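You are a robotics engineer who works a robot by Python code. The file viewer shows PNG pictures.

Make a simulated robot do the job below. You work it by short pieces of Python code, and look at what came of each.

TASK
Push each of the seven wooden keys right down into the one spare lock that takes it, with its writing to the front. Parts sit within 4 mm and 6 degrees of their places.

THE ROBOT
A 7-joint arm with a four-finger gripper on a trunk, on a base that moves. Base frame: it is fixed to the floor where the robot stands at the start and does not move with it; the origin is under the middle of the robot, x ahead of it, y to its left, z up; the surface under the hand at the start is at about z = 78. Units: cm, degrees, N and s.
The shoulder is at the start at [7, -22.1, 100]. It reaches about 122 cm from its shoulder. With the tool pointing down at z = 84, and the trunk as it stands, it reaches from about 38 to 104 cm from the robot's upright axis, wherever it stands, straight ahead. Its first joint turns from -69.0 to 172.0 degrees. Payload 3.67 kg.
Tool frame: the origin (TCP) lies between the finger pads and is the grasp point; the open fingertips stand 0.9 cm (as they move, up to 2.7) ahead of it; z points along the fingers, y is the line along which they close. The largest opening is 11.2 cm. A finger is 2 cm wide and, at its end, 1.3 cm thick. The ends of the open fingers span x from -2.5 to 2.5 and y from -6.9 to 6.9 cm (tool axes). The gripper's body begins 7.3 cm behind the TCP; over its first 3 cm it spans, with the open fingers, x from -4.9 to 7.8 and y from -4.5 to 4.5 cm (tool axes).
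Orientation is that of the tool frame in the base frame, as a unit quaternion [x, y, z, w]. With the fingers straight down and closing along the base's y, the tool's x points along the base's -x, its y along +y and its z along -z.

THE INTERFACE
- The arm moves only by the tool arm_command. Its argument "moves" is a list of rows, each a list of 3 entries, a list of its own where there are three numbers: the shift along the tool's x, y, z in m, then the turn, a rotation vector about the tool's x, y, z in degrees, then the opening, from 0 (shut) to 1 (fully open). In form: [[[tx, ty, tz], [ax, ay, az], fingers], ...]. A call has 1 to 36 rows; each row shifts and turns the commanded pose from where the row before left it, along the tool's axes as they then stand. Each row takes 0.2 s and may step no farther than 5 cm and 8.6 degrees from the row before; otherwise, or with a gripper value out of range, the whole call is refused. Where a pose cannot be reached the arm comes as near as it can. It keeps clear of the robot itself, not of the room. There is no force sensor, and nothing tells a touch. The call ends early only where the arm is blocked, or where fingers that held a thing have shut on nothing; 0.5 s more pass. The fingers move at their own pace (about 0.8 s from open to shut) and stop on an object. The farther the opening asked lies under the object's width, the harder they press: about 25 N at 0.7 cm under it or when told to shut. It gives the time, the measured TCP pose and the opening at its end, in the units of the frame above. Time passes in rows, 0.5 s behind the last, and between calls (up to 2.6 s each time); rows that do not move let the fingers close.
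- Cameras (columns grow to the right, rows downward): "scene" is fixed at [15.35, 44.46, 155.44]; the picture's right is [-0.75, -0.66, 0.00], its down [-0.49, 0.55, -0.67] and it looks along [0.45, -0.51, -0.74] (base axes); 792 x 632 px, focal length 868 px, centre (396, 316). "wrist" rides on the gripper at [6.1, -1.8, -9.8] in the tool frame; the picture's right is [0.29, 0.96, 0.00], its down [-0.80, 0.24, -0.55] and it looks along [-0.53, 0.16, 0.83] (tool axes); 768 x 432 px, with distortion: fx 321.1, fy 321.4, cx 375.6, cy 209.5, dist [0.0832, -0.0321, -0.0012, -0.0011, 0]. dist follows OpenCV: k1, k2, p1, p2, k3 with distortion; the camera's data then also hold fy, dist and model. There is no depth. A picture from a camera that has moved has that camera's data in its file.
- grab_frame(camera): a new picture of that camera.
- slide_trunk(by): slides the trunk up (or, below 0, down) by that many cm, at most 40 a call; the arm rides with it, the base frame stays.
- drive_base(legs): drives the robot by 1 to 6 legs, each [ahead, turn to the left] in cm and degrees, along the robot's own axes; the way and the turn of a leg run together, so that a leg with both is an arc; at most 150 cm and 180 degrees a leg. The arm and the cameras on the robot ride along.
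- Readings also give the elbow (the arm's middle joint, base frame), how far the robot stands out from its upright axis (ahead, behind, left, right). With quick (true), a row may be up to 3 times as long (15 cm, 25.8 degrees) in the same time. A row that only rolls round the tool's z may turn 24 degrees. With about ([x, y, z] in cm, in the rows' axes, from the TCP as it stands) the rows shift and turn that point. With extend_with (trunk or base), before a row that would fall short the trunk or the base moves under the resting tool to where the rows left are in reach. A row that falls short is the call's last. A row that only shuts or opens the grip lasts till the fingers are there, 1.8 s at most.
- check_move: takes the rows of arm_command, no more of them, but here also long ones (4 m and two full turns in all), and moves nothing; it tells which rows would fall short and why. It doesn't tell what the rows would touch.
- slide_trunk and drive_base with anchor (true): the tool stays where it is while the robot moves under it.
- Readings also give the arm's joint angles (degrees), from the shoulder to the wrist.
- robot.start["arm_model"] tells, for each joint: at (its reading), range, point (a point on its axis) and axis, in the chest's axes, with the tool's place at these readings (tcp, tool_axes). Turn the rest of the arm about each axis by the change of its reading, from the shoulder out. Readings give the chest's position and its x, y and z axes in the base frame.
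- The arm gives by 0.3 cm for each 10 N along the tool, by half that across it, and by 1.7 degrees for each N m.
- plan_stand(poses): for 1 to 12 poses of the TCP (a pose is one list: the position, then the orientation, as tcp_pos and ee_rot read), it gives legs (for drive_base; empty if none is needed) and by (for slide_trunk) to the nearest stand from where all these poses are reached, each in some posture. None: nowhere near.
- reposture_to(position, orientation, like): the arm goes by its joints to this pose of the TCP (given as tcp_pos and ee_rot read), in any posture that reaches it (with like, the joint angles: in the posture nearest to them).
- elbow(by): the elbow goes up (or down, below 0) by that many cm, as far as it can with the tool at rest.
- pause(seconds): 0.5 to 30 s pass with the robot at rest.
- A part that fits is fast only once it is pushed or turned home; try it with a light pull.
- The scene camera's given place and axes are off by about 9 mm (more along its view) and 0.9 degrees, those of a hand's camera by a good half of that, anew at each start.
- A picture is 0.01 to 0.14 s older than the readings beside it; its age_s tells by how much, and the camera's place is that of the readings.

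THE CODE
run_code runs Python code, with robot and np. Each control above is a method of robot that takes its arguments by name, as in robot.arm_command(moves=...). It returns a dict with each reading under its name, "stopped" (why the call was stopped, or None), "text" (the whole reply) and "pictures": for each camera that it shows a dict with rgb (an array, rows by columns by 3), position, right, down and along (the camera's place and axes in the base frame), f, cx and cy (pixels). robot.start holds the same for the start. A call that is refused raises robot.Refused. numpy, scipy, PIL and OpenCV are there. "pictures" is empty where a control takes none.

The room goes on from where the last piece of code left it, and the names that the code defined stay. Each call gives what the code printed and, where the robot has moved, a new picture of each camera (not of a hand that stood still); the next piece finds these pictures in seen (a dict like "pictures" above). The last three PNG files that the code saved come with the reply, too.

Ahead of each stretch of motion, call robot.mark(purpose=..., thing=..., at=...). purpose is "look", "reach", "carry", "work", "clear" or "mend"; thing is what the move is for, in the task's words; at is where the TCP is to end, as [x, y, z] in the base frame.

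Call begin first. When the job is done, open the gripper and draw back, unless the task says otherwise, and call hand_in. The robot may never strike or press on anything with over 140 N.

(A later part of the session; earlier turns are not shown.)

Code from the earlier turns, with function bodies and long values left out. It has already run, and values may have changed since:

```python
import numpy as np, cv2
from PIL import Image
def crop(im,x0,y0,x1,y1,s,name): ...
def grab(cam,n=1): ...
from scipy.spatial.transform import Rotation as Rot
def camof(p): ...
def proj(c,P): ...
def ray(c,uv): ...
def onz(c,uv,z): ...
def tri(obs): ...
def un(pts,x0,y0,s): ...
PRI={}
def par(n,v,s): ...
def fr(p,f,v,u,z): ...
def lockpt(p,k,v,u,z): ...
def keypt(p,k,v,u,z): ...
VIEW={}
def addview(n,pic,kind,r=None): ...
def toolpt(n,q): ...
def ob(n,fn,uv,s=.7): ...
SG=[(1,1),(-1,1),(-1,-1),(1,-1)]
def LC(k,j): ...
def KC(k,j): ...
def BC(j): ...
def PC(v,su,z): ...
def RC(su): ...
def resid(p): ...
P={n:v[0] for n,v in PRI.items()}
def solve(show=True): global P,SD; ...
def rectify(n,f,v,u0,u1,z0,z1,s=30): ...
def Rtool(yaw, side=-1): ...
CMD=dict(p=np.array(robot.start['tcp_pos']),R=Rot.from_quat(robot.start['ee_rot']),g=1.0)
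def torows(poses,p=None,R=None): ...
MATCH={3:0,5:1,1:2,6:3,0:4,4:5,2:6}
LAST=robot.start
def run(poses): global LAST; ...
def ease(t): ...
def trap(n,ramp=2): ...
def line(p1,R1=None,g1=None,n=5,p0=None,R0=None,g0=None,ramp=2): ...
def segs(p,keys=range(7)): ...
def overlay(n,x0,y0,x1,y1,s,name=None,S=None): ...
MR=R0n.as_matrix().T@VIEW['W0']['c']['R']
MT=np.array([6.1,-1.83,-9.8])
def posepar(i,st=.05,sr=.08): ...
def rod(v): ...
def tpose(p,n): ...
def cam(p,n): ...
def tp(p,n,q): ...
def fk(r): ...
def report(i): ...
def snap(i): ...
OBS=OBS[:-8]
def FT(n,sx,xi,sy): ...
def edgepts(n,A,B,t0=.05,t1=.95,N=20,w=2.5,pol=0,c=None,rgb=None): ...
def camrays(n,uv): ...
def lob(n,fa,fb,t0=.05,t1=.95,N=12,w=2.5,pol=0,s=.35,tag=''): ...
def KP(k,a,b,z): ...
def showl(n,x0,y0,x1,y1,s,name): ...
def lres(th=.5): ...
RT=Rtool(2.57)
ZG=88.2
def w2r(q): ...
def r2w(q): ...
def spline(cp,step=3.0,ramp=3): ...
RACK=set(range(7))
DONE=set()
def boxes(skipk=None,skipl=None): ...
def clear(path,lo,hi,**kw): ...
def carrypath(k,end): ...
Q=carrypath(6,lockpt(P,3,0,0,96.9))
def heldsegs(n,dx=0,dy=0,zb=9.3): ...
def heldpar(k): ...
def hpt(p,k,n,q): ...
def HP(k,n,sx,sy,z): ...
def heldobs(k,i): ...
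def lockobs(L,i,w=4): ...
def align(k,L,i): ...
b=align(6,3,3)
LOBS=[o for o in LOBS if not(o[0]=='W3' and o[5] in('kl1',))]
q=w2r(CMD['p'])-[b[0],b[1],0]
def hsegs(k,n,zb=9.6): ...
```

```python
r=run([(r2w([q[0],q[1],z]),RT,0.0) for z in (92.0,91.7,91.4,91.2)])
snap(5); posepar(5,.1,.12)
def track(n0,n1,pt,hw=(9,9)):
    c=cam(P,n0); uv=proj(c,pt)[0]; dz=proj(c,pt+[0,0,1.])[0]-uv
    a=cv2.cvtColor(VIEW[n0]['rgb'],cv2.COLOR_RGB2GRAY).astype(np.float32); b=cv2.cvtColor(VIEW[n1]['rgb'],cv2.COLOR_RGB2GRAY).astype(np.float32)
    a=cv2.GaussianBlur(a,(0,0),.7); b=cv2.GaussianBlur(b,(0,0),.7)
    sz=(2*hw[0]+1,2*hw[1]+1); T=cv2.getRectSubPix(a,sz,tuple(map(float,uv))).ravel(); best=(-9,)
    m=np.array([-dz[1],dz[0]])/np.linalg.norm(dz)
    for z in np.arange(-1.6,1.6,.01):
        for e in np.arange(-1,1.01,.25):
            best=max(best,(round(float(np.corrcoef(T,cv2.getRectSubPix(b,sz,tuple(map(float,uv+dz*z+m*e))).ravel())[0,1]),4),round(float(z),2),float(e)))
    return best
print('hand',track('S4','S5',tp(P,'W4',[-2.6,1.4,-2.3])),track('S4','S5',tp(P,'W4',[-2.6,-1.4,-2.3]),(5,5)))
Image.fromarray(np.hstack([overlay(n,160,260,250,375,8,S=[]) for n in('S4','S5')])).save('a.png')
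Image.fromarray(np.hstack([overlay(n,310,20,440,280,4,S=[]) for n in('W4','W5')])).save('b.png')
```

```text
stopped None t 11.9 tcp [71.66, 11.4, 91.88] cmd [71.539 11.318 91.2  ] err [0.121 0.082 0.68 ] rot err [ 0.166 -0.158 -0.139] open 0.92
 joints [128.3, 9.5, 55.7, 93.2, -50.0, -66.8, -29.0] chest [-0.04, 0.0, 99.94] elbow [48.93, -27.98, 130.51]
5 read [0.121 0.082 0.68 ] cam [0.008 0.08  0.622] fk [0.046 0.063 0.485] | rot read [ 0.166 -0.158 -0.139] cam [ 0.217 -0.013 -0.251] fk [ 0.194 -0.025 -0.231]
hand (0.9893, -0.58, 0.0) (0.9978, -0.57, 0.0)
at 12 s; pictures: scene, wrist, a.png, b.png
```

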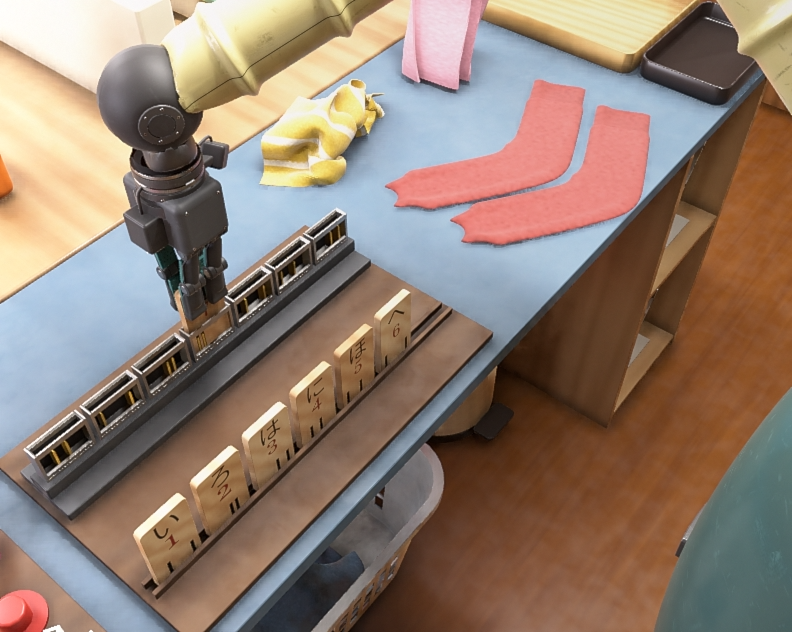

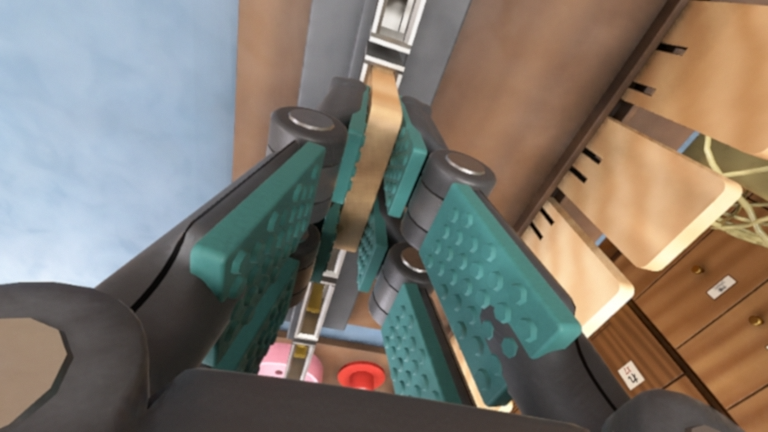

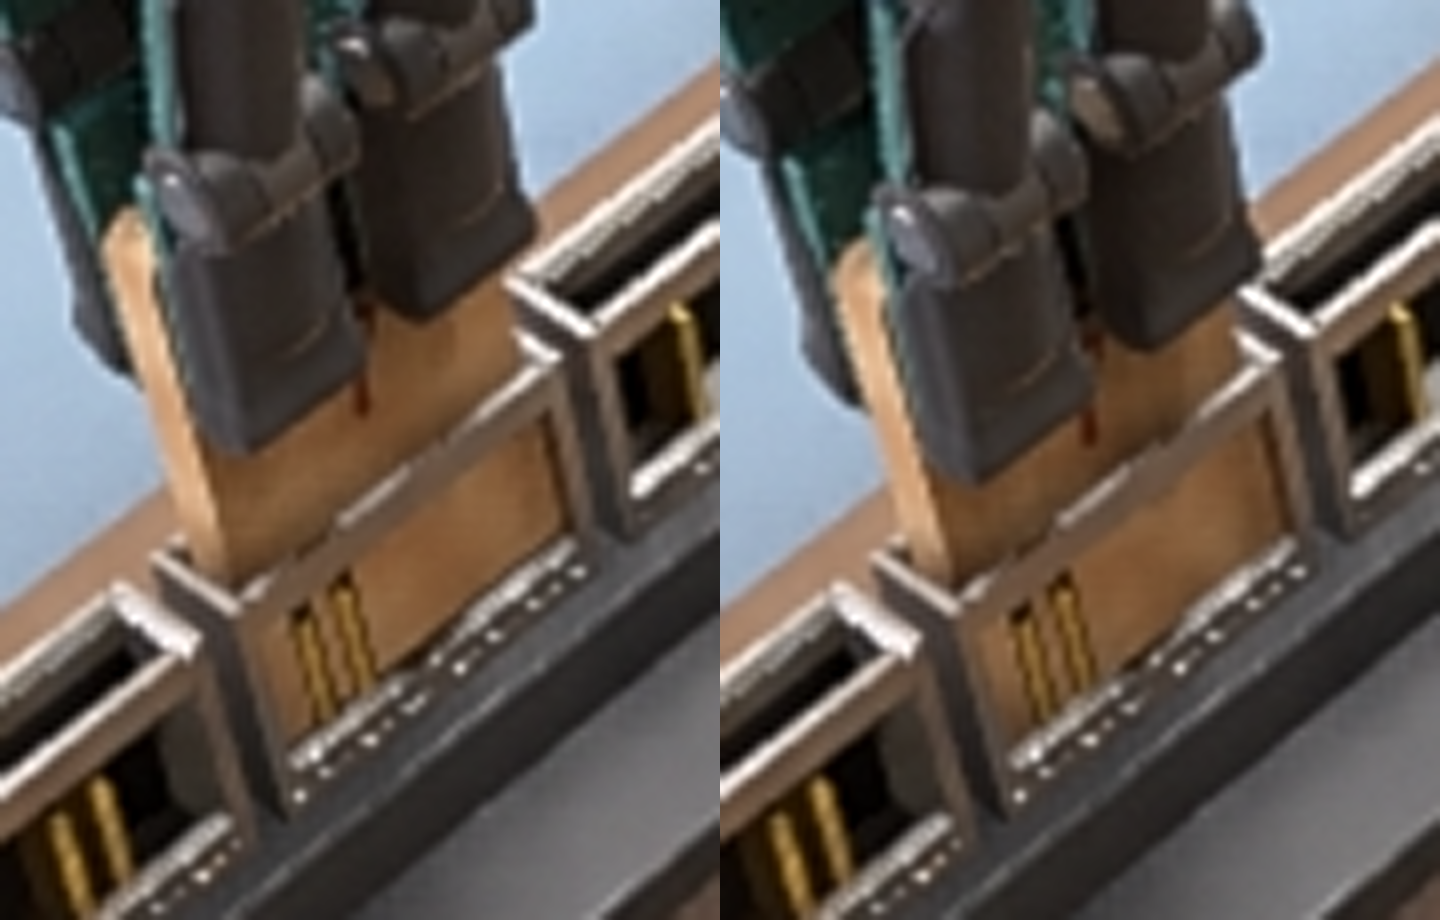

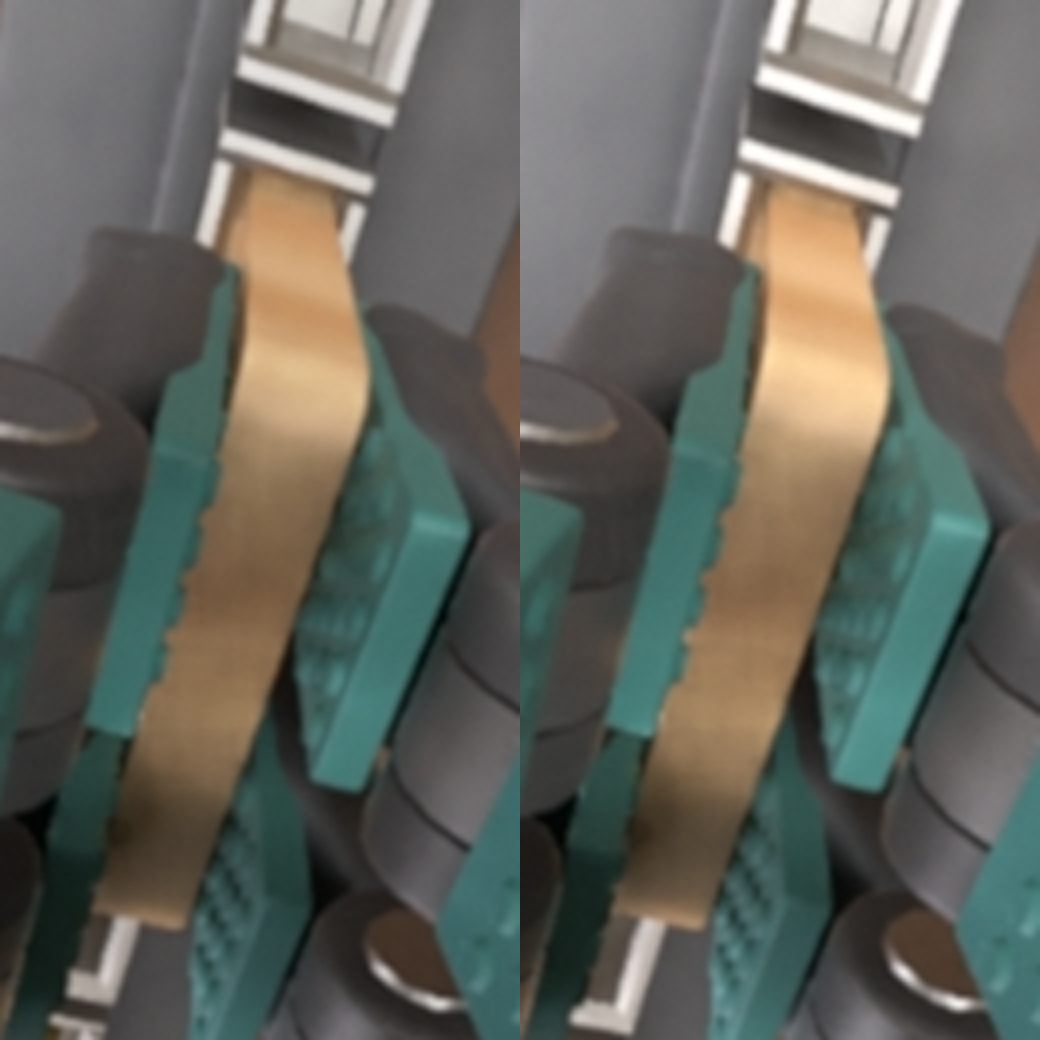

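```python
def lockcam(n,L):
    c=cam(P,n); c['t']=c['t']-lockpt(P,L,0,0,0)+lockpt(P,3,0,0,0); return c
X,e=tri([(lockcam('W1',6),un([(400,268)],0,0,5)),(lockcam('S0',0),un([(770,335)],0,400,9))]); print(w2r(X),e)
def onv(n,L,uv,v):
    c=lockcam(n,L); o=w2r(c['t']); d=w2r(c['t']+ray(c,uv)[0])-o; return o+d*(v-o[0])/d[0]
for v in(.5,.55,.6):
    print(v,onv('W1',6,un([(400,268)],0,0,5),v),onv('S0',0,un([(770,335)],0,400,9),v))
print('sill top front',onv('W1',6,un([(508,305)],0,0,5),-.8),'back',onv('W1',6,un([(475,300)],0,0,5),-.53))
ims=[rectify(n,'l',-.46,4,-4,81,93,70) for n in('S0','S3','S4','S5')]+[rectify('S0','k',-.46,P['ku6']+4,P['ku6']-4,81-3.55,93-3.55,70)]
h=min(i.shape[0] for i in ims); im=np.hstack([i[:h,70:-70] for i in ims]).copy()
for z in range(82,93):
    y=int((93-z)*70); im[y,::6]=(0,255,0); cv2.putText(im,str(z),(0,y),0,.5,(255,0,0),1)
Image.fromarray(im).save('a.png')
overlay('W5',350,0,440,70,12,'b.png',S=[]);
```

```text
[-5.618 -0.491 90.976] [0.21, 0.21]
0.5 [ 0.5    2.662 82.79 ] [ 0.5   -2.604 82.585]
0.55 [ 0.55   2.689 82.72 ] [ 0.55  -2.621 82.519]
0.6 [ 0.6    2.715 82.65 ] [ 0.6   -2.637 82.454]
sill top front [-0.8    2.593 83.143] back [-0.53   2.609 83.236]
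at 12 s; pictures: b.png
```

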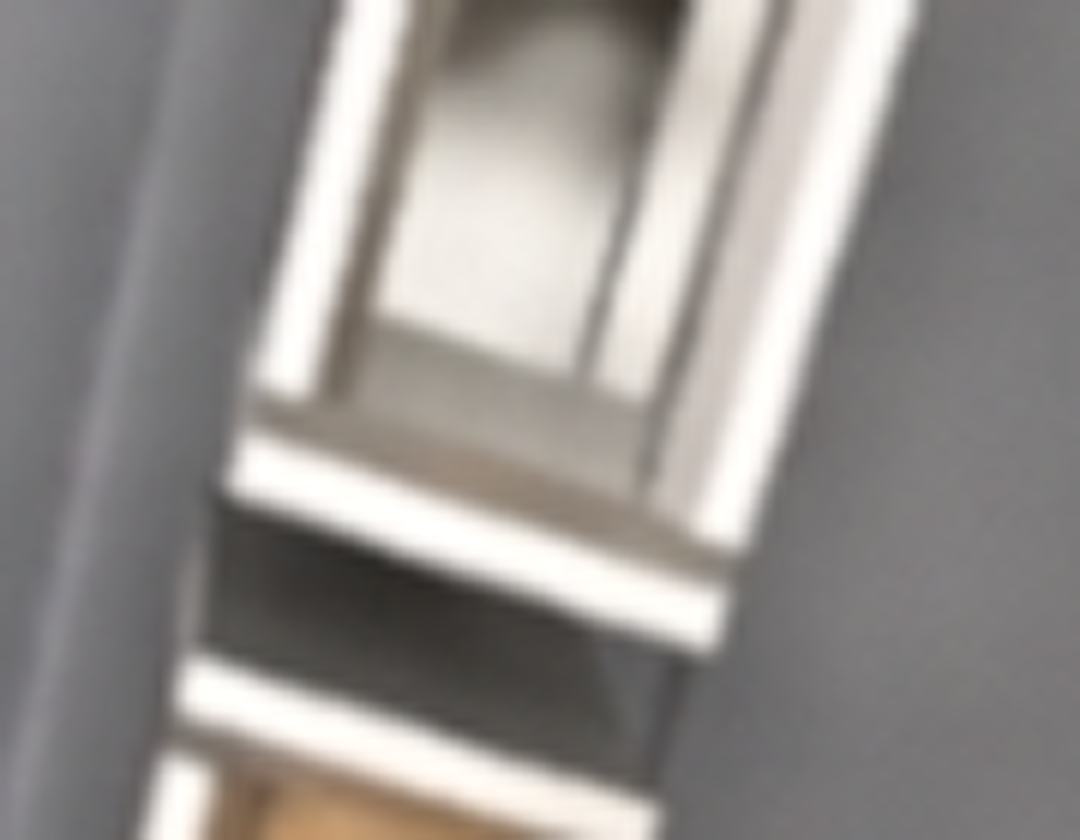

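View /workdir/runs/start0/a.png

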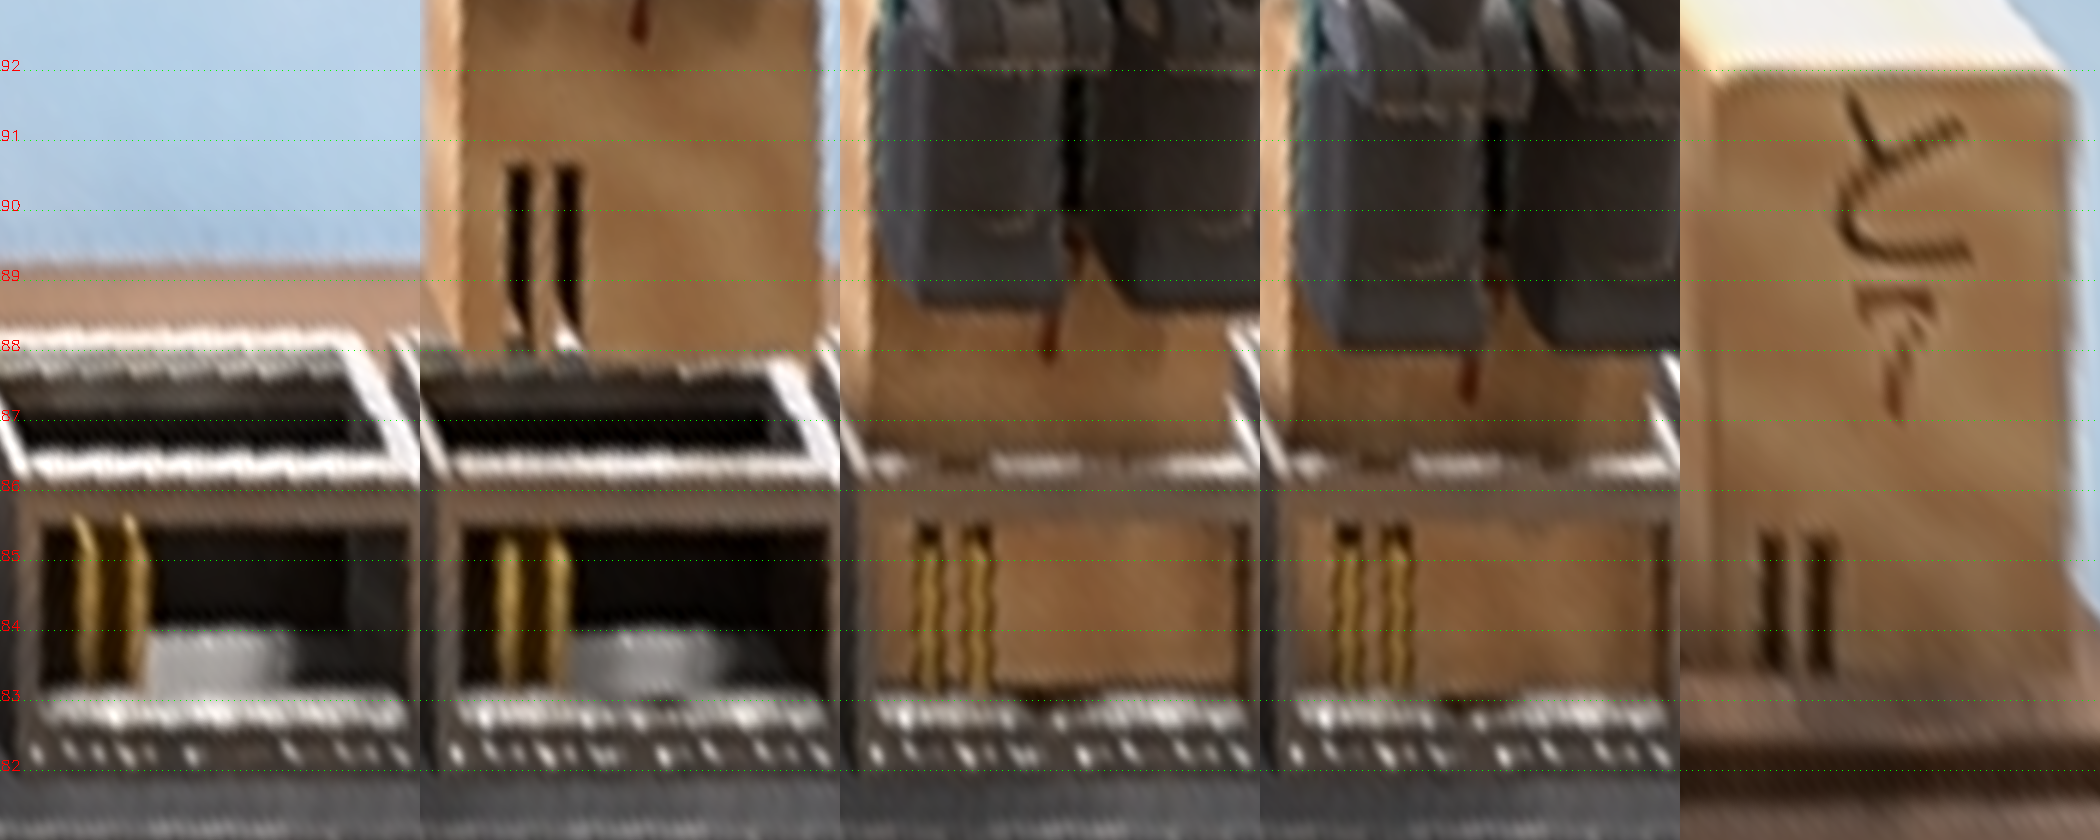

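```python
robot.mark(purpose='work',thing='wooden key 7',at=[float(x) for x in r2w([q[0],q[1],91.95])])
r=run([(r2w([q[0],q[1],z]),RT,0.0) for z in (91.6,91.95)])
snap(6); posepar(6,.1,.12)
print('hand',track('S4','S6',tp(P,'W4',[-2.6,1.4,-2.3])),track('S4','S6',tp(P,'W4',[-2.6,-1.4,-2.3]),(5,5)))
pt=lockpt(P,3,-.46,0,87.6)
print('key',track('S5','S6',pt,(3,3)))
```

```text
stopped None t 12.6 tcp [71.63, 11.38, 92.01] cmd [71.539 11.318 91.95 ] err [0.091 0.062 0.06 ] rot err [ 0.083 -0.079 -0.139] open 0.92
 joints [128.6, 9.4, 55.7, 93.2, -49.8, -67.0, -29.1] chest [0.01, 0.03, 99.9] elbow [48.87, -27.49, 130.7]
6 read [0.091 0.062 0.06 ] cam [-0.054  0.142  0.093] fk [-0.012  0.147 -0.044] | rot read [ 0.083 -0.079 -0.139] cam [-0.065 -0.004 -0.253] fk [ 0.012 -0.042 -0.12 ]
hand (0.994, -0.44, -0.25) (0.9985, -0.44, -0.25)
key (0.9285, 0.08, -0.25)
at 13 s; pictures: scene, wrist
```

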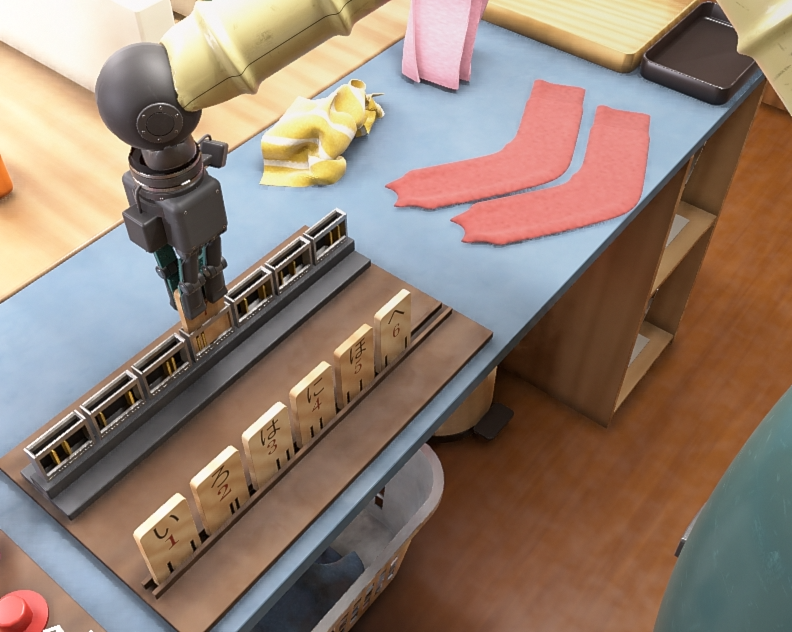

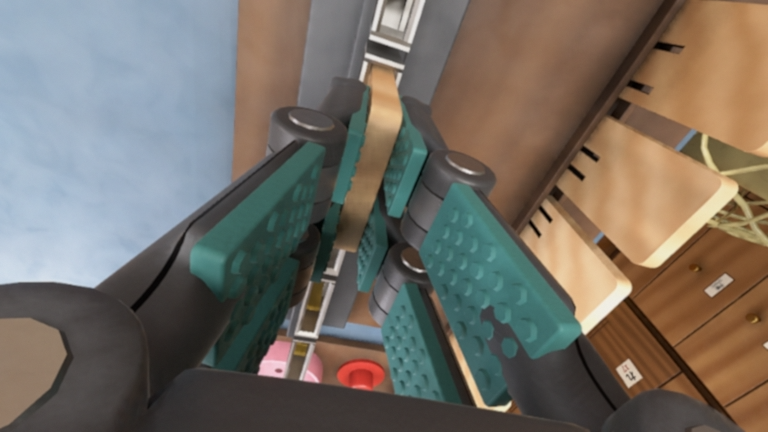

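```python
robot.mark(purpose='work',thing='wooden key 7',at=[float(x) for x in r2w([q[0],q[1],92.15])])
r=run([(r2w([q[0],q[1],z]),RT,0.0) for z in (92.15,)])
snap(7); posepar(7,.1,.12)
print('hand',track('S4','S7',tp(P,'W4',[-2.6,1.4,-2.3])),track('S4','S7',tp(P,'W4',[-2.6,-1.4,-2.3]),(5,5)))
def strip(ns,L,name='a.png',z0=81.5,z1=93,s=55):
    u=(3-L)*P['lp']; im=np.hstack([rectify(n,'l',-.46,u+3.3,u-3.3,z0,z1,s) for n in ns]).copy()
    for z in range(int(z0)+1,int(z1)):
        y=int((z1-z)*s); im[y,::6]=(0,255,0); cv2.putText(im,str(z),(0,y),0,.5,(255,0,0),1)
    Image.fromarray(im).save(name)
strip(['S4','S5','S6','S7'],3)
```

```text
stopped None t 13.0 tcp [71.61, 11.36, 92.23] cmd [71.539 11.318 92.15 ] err [0.071 0.042 0.08 ] rot err [ 0.079  0.083 -0.139] open 0.92
 joints [128.6, 9.4, 55.8, 93.1, -49.6, -67.2, -29.2] chest [0.01, 0.03, 99.91] elbow [48.87, -27.49, 130.7]
7 read [0.071 0.042 0.08 ] cam [0.035 0.16  0.014] fk [-0.058  0.185 -0.117] | rot read [ 0.079  0.083 -0.139] cam [-0.01   0.149 -0.204] fk [ 0.044  0.14  -0.112]
hand (0.9891, -0.32, -0.25) (0.9992, -0.29, -0.25)
at 13 s; pictures: scene, wrist, a.png
```

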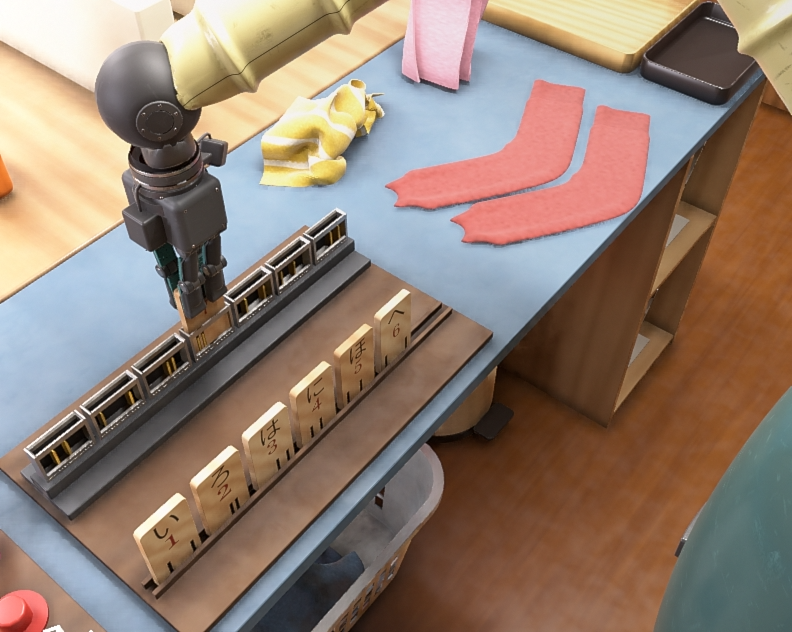

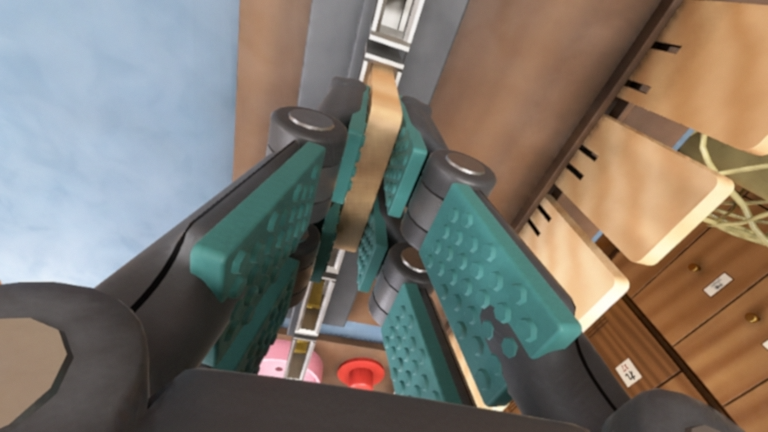

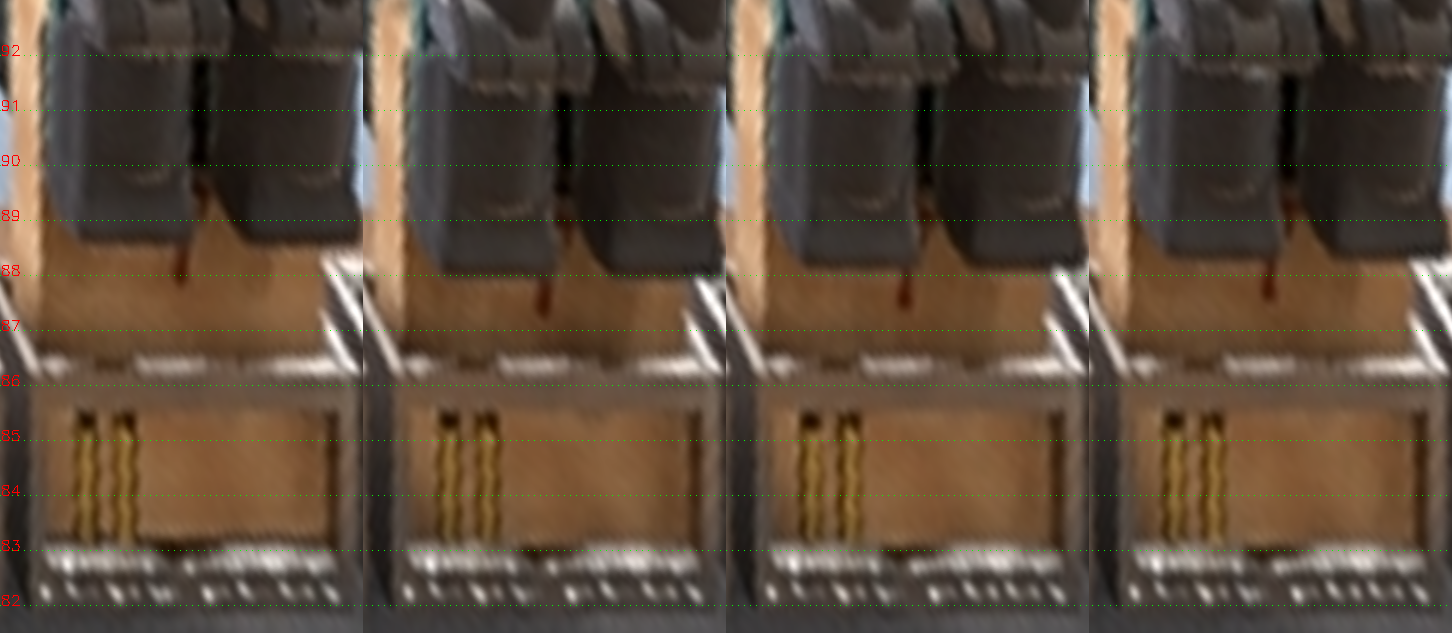

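```python
robot.mark(purpose='work',thing='wooden key 7',at=[float(x) for x in r2w([q[0],q[1],91.7])])
r=run([(r2w([q[0],q[1],z]),RT,0.0) for z in (91.7,91.3,91.0,90.8)])
snap(8); posepar(8,.1,.12)
print('hand',track('S4','S8',tp(P,'W4',[-2.6,1.4,-2.3])),track('S4','S8',tp(P,'W4',[-2.6,-1.4,-2.3]),(5,5)))
strip(['S4','S5','S8'],3,s=70)
Image.fromarray(np.hstack([overlay(n,310,20,440,280,4,S=[]) for n in('W5','W8')])).save('b.png')
```

```text
stopped None t 14.0 tcp [71.55, 11.37, 91.88] cmd [71.539 11.318 90.8  ] err [0.011 0.052 1.08 ] rot err [ 0.248 -0.238 -0.139] open 0.92
 joints [128.5, 9.3, 55.5, 93.2, -49.8, -66.5, -29.1] chest [-0.09, -0.07, 100.01] elbow [48.75, -27.89, 130.86]
8 read [0.011 0.052 1.08 ] cam [0.038 0.098 1.052] fk [-0.006  0.127  1.031] | rot read [ 0.248 -0.238 -0.139] cam [ 0.086 -0.185 -0.257] fk [ 0.266 -0.203 -0.176]
hand (0.9881, -0.55, 0.25) (0.9987, -0.58, 0.25)
at 14 s; pictures: scene, wrist, a.png, b.png
```

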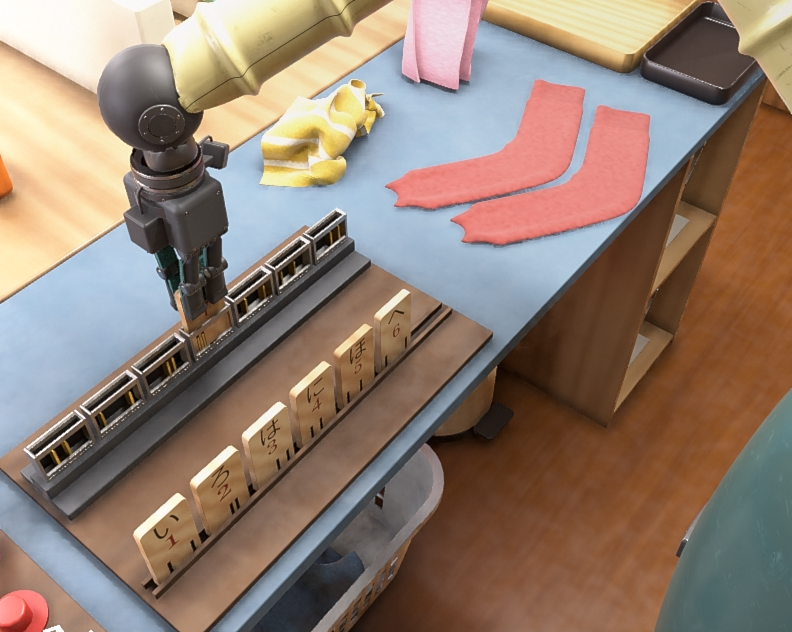

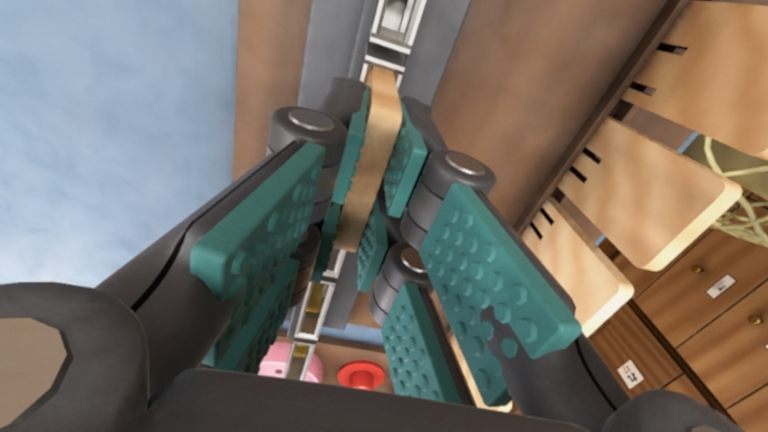

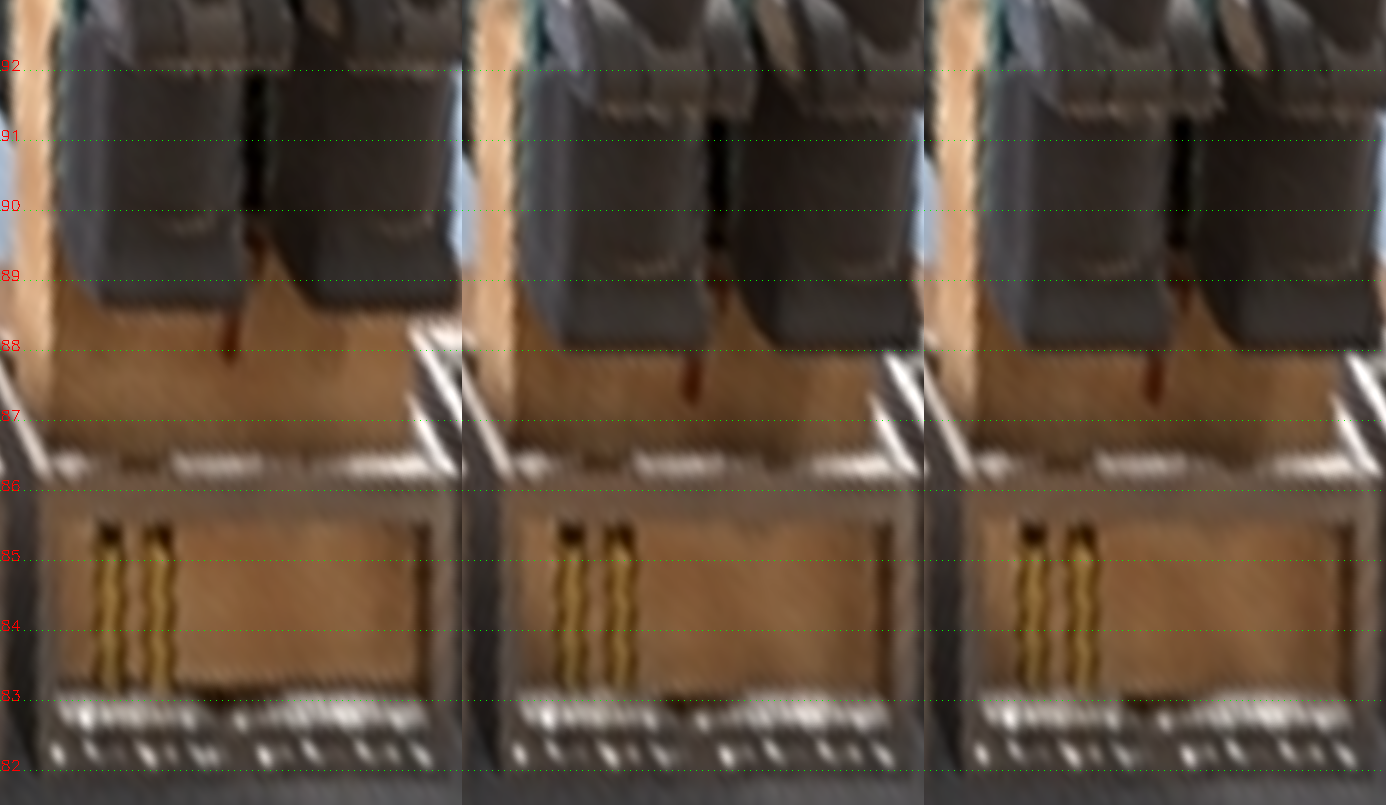

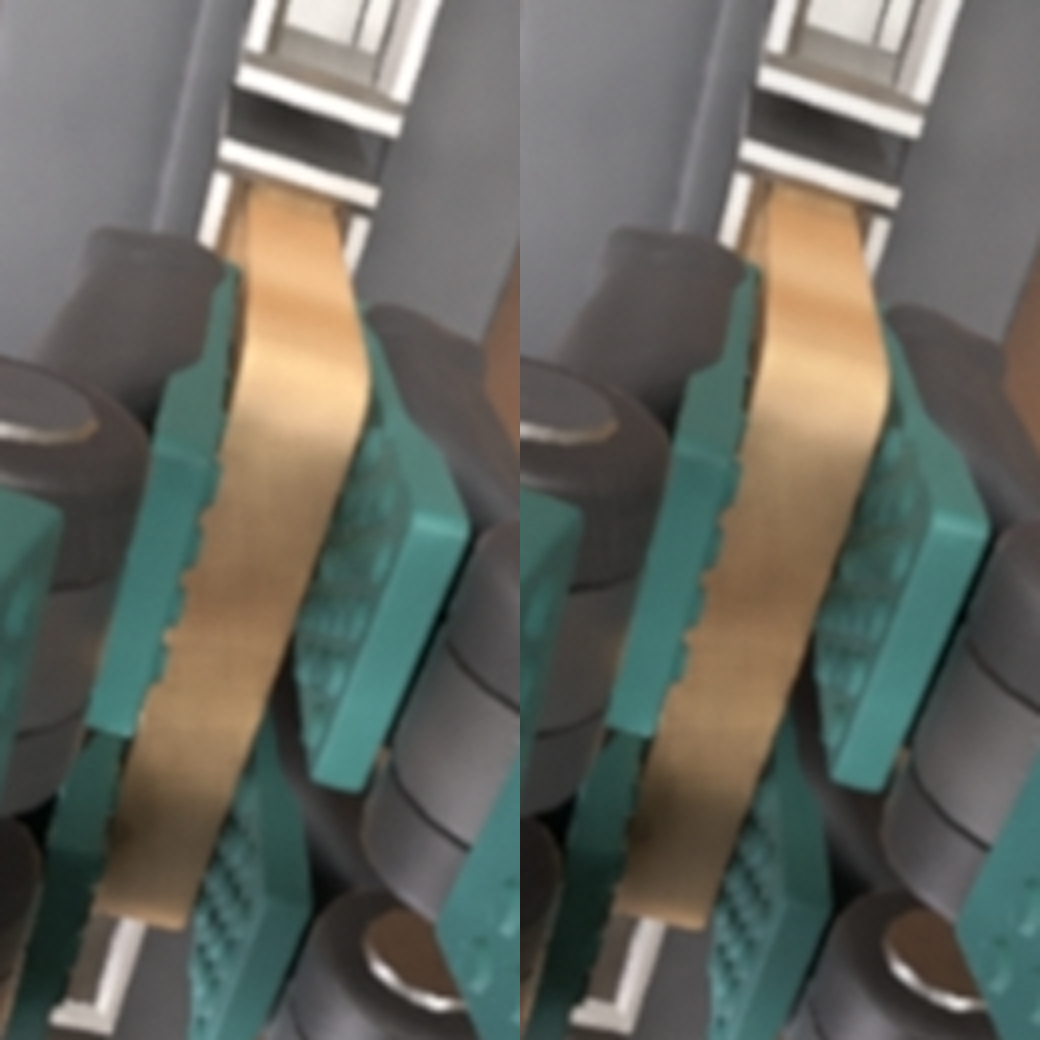

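```python
GO=0.3
def release(k):
    q=w2r(CMD['p'])
    robot.mark(purpose='clear',thing=f'wooden key {k+1}',at=[float(x) for x in r2w([q[0],q[1],91.7])])
    run([(r2w([q[0],q[1],91.6]),RT,GO),(r2w([q[0],q[1],91.6]),RT,GO)]); DONE.add(MATCH[k])
    assert LAST['opening']>2.5
def reachpath(k):
    a=w2r(CMD['p']); b=w2r(keypt(P,k,0,0,ZG))
    Q=spline([a,[a[0],a[1],95],[a[0],a[1],98],[(a[0]+b[0])/2,(a[1]+b[1])/2,98],[b[0],b[1],96],[b[0],b[1],92],b],step=2.8)
    for s in(1,-1): print(clear(np.vstack([a,Q]),np.array([min(s*1.6,s*3.2),-2.6,-2.7]),np.array([max(s*1.6,s*3.2),2.6,5])))
    return Q
def grasp(k):
    Q=reachpath(k)
    robot.mark(purpose='reach',thing=f'wooden key {k+1}',at=[float(x) for x in r2w(Q[-1])])
    r=run([(r2w(x),RT,GO) for x in Q[:-1]]+[(r2w(Q[-1]),RT,.22),(r2w(Q[-1]),RT,0.0)])
    return r
release(6)
r=grasp(3); snap(9); posepar(9,.1,.12)
Image.fromarray(np.hstack([overlay(n,310,20,440,280,4,S=[]) for n in('W2','W9')])).save('b.png')
strip(['S8','S9'],3,s=60)
```

```text
stopped None t 14.8 tcp [71.63, 11.34, 91.5] cmd [71.539 11.318 91.6  ] err [ 0.091  0.022 -0.1  ] rot err [-0.086  0.241 -0.139] open 3.3
 joints [128.5, 9.2, 55.3, 93.1, -49.6, -66.8, -29.2] chest [0.04, -0.09, 100.09] elbow [49.09, -27.77, 130.63]
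1.1d3 1.1d3 1.0d3 1.2d3 2.6d3 3.1d3 4.6d3 6.7k3 4.1k3 1.6k3 1.2k3 1.2k3 1.2k3
1.2d3 1.2d3 1.2d3 1.6d3 4.1d3 6.5d3 6.4k3 5.3k3 3.6k3 1.5k3 1.1k3 1.1k3 1.1k3
stopped None t 18.3 tcp [56.14, 10.55, 88.31] cmd [56.151 10.45  88.2  ] err [-0.011  0.1    0.11 ] rot err [-0.248  0.238 -0.139] open 0.95
 joints [135.4, 10.8, 55.3, 114.8, -51.6, -56.4, -14.8] chest [0.0, -0.1, 100.06] elbow [44.5, -28.82, 135.39]
9 read [-0.011  0.1    0.11 ] cam [-0.029  0.155  0.24 ] fk [0.057 0.035 0.179] | rot read [-0.248  0.238 -0.139] cam [-0.197  0.276 -0.195] fk [-0.184  0.244 -0.193]
at 18 s; pictures: scene, wrist, b.png, a.png
```

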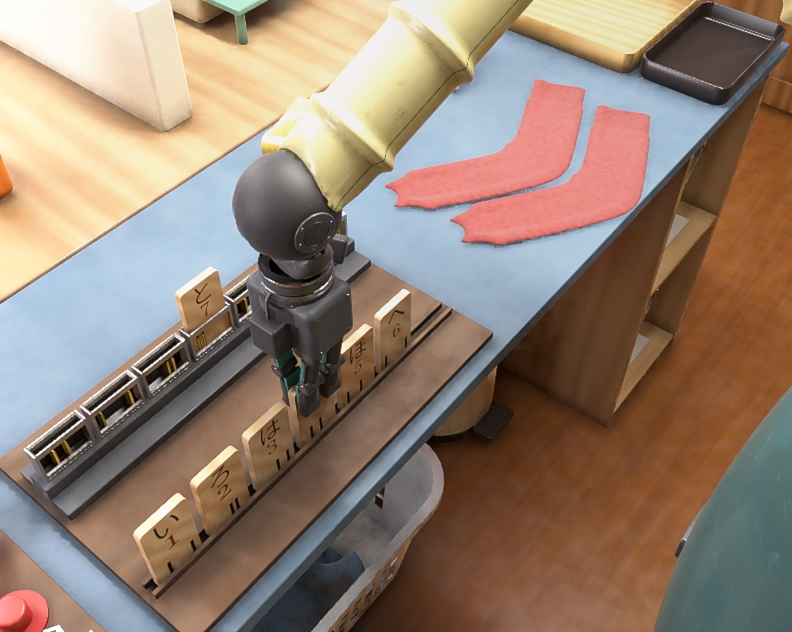

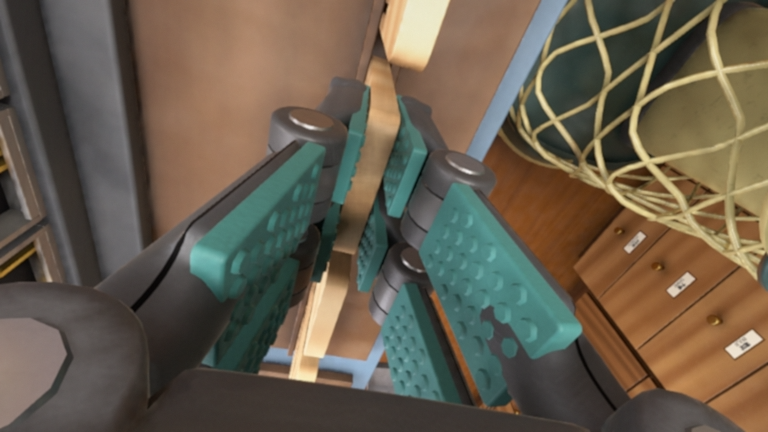

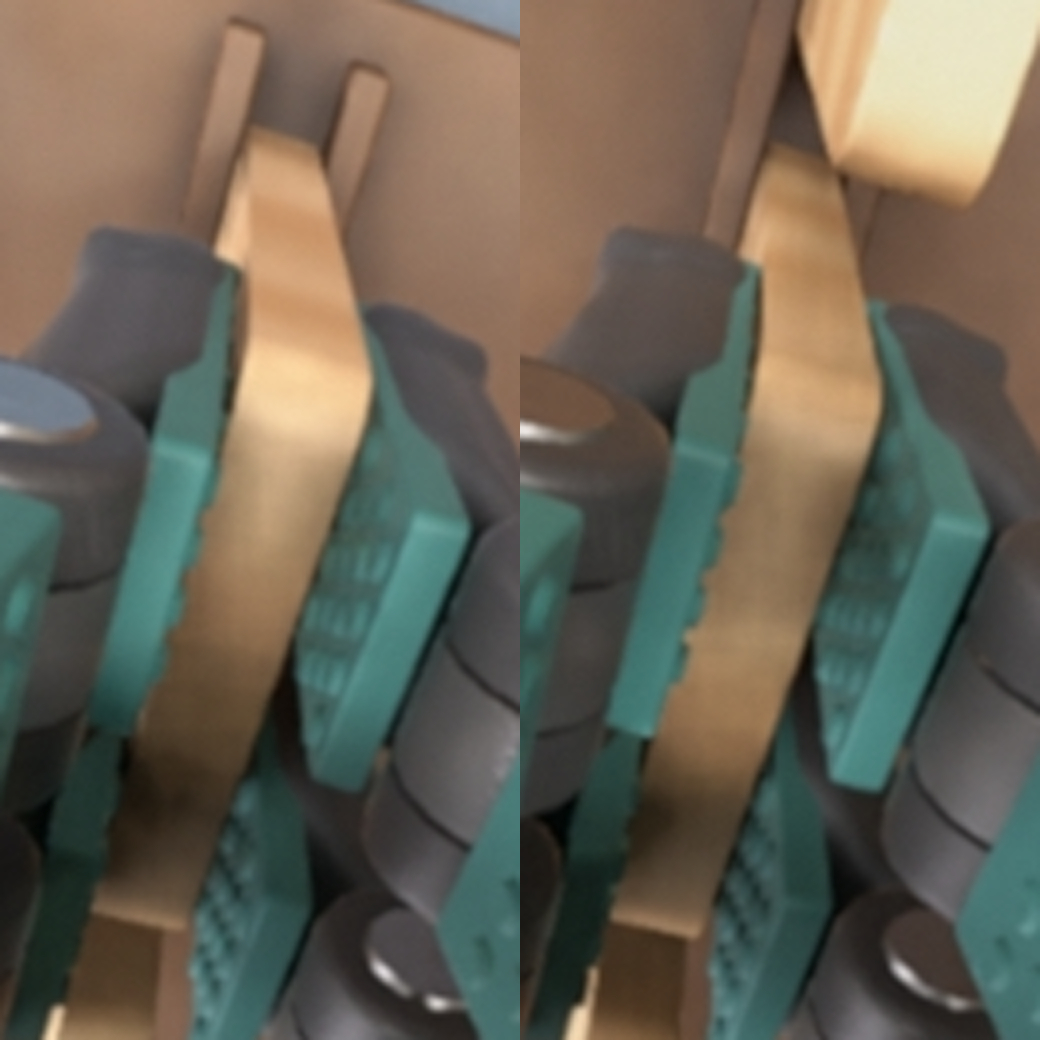

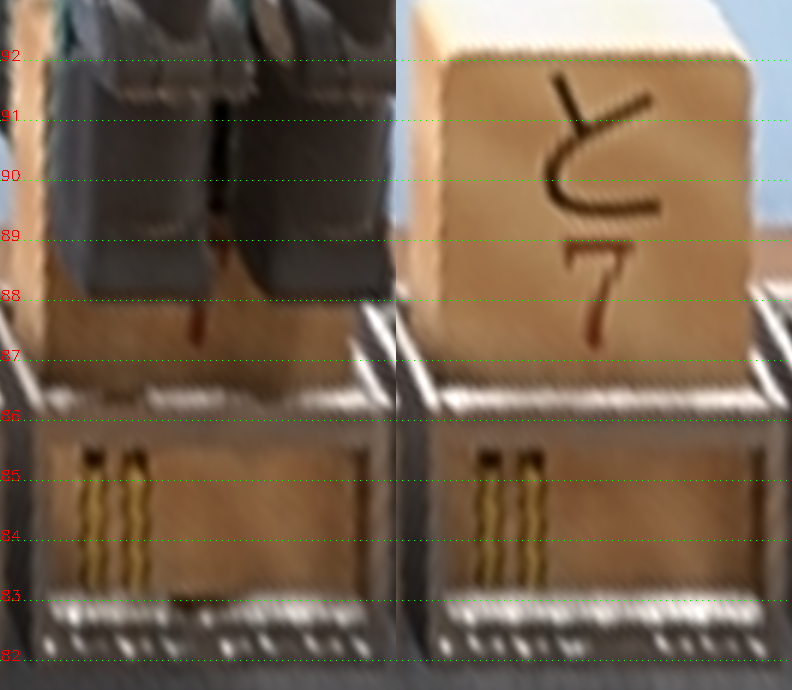

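```python
def posepar2(i):
    V=VIEW[f'W{i}']; t,R=V['pose']; r=V['r']; c=V['c']; Rc=c['R']@MR.T; f,Rf=fk(r)
    dt=(np.array(r['tcp_pos'])+c['t']-Rc@MT+f)/3-t-[.01,.09,0]
    dr=np.mean([(X*R.inv()).as_rotvec(degrees=True) for X in(Rot.from_quat(r['ee_rot']),Rot.from_matrix(Rc),Rot.from_matrix(Rf))],0)-[.02,.06,-.14]
    for j in range(3): par(f'W{i}t{j}',dt[j],.08); par(f'W{i}r{j}',dr[j],.08); P[f'W{i}t{j}']=dt[j]; P[f'W{i}r{j}']=dr[j]
for i in range(4,10):
    for j in range(3): PRI.pop(f'W{i}t{j}',0); PRI.pop(f'W{i}r{j}',0)
for i in (1,2,3): posepar2(i)
def carry(k,off=(0,0)):
    L=MATCH[k]; Q=carrypath(k,lockpt(P,L,off[0],off[1],96.8))
    robot.mark(purpose='carry',thing=f'wooden key {k+1}',at=[float(x) for x in r2w(Q[-1])])
    r=run([(r2w(x),RT,0.0) for x in Q]); RACK.discard(k)
def measure(k,i):
    global LOBS
    L=MATCH[k]; posepar2(i); heldpar(k)
    for it in range(2):
        LOBS=[o for o in LOBS if o[0][1:]!=str(i)]
        heldobs(k,i); lockobs(L,i,4.5 if it==0 else 2.5); solve(False)
    for o,r in zip(LOBS,resid(P)[len(OBS):]):
        if o[0][1:]==str(i): print(o[0],o[5],len(r),round(float(np.mean(r*o[4])),2),end=' | ')
    print(); b=align(k,L,i)
    S=segs(P,[])[:42]+hsegs(k,f'W{i}',9.5)
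    c=proj(cam(P,f'S{i}'),lockpt(P,L,0,0,89))[0].astype(int); x0=max(0,c[0]-60)
    A=overlay(f'W{i}',330,0,440,120,8,S=S); B=overlay(f'S{i}',x0,c[1]-60,x0+110,c[1]+60,8,S=S)
    Image.fromarray(np.hstack([A,B])).save('a.png'); return b
carry(3); snap(10); b=measure(3,10)
```

```text
1.2k2 1.2k2 1.2k2 1.1k2 1.1k2 2.0k2 3.9k2 5.3k2 6.2k2 7.0k1 6.5l1 5.5l1 3.8l0 2.7l0 1.5l0 0.8l0
stopped None t 22.0 tcp [70.69, 30.57, 96.72] cmd [70.721 30.371 96.8  ] err [-0.031  0.199 -0.08 ] rot err [-0.248  0.238 -0.139] open 0.95
 joints [126.7, -8.8, 61.6, 72.7, -43.3, -74.9, -27.1] chest [0.0, -0.08, 100.14] elbow [48.85, -11.28, 129.25]
10 read [-0.031  0.199 -0.08 ] cam [ 0.082  0.15  -0.036] fk [0.023 0.071 0.04 ] | rot read [-0.248  0.238 -0.139] cam [-0.287  0.109 -0.23 ] fk [-0.26   0.151 -0.246]
rms 0.4605460399219579
rms 0.4457435027047086
W10 h_nearfront 8 0.16 | W10 h_nearbot 5 -0.27 | W10 h_backbot 3 0.45 | W10 h_top 10 0.03 | S10 h_left 8 -1.94 | S10 h_right 8 0.56 | S10 h_mid 10 0.68 | W10 near 8 0.08 | W10 back 8 -0.1 | W10 nfar 8 0.05 | W10 nback 5 -0.17 | W10 nfront 6 -0.26 | 
bottom (v,u,z) [ 0.107 -0.016 87.553] top [ 0.197  0.025 97.153] yaw -0.20665758297465867
{'W10t0': 0.07, 'W10r0': -0.29, 'W10t1': 0.02, 'W10r1': 0.1, 'W10t2': 0.03, 'W10r2': -0.08, 'H3x': -0.07, 'H3y': -0.04, 'H3z': -0.32, 'H3a': -0.42, 'H3b': -0.03, 'H3c': -0.0}
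at 22 s; pictures: scene, wrist, a.png
```

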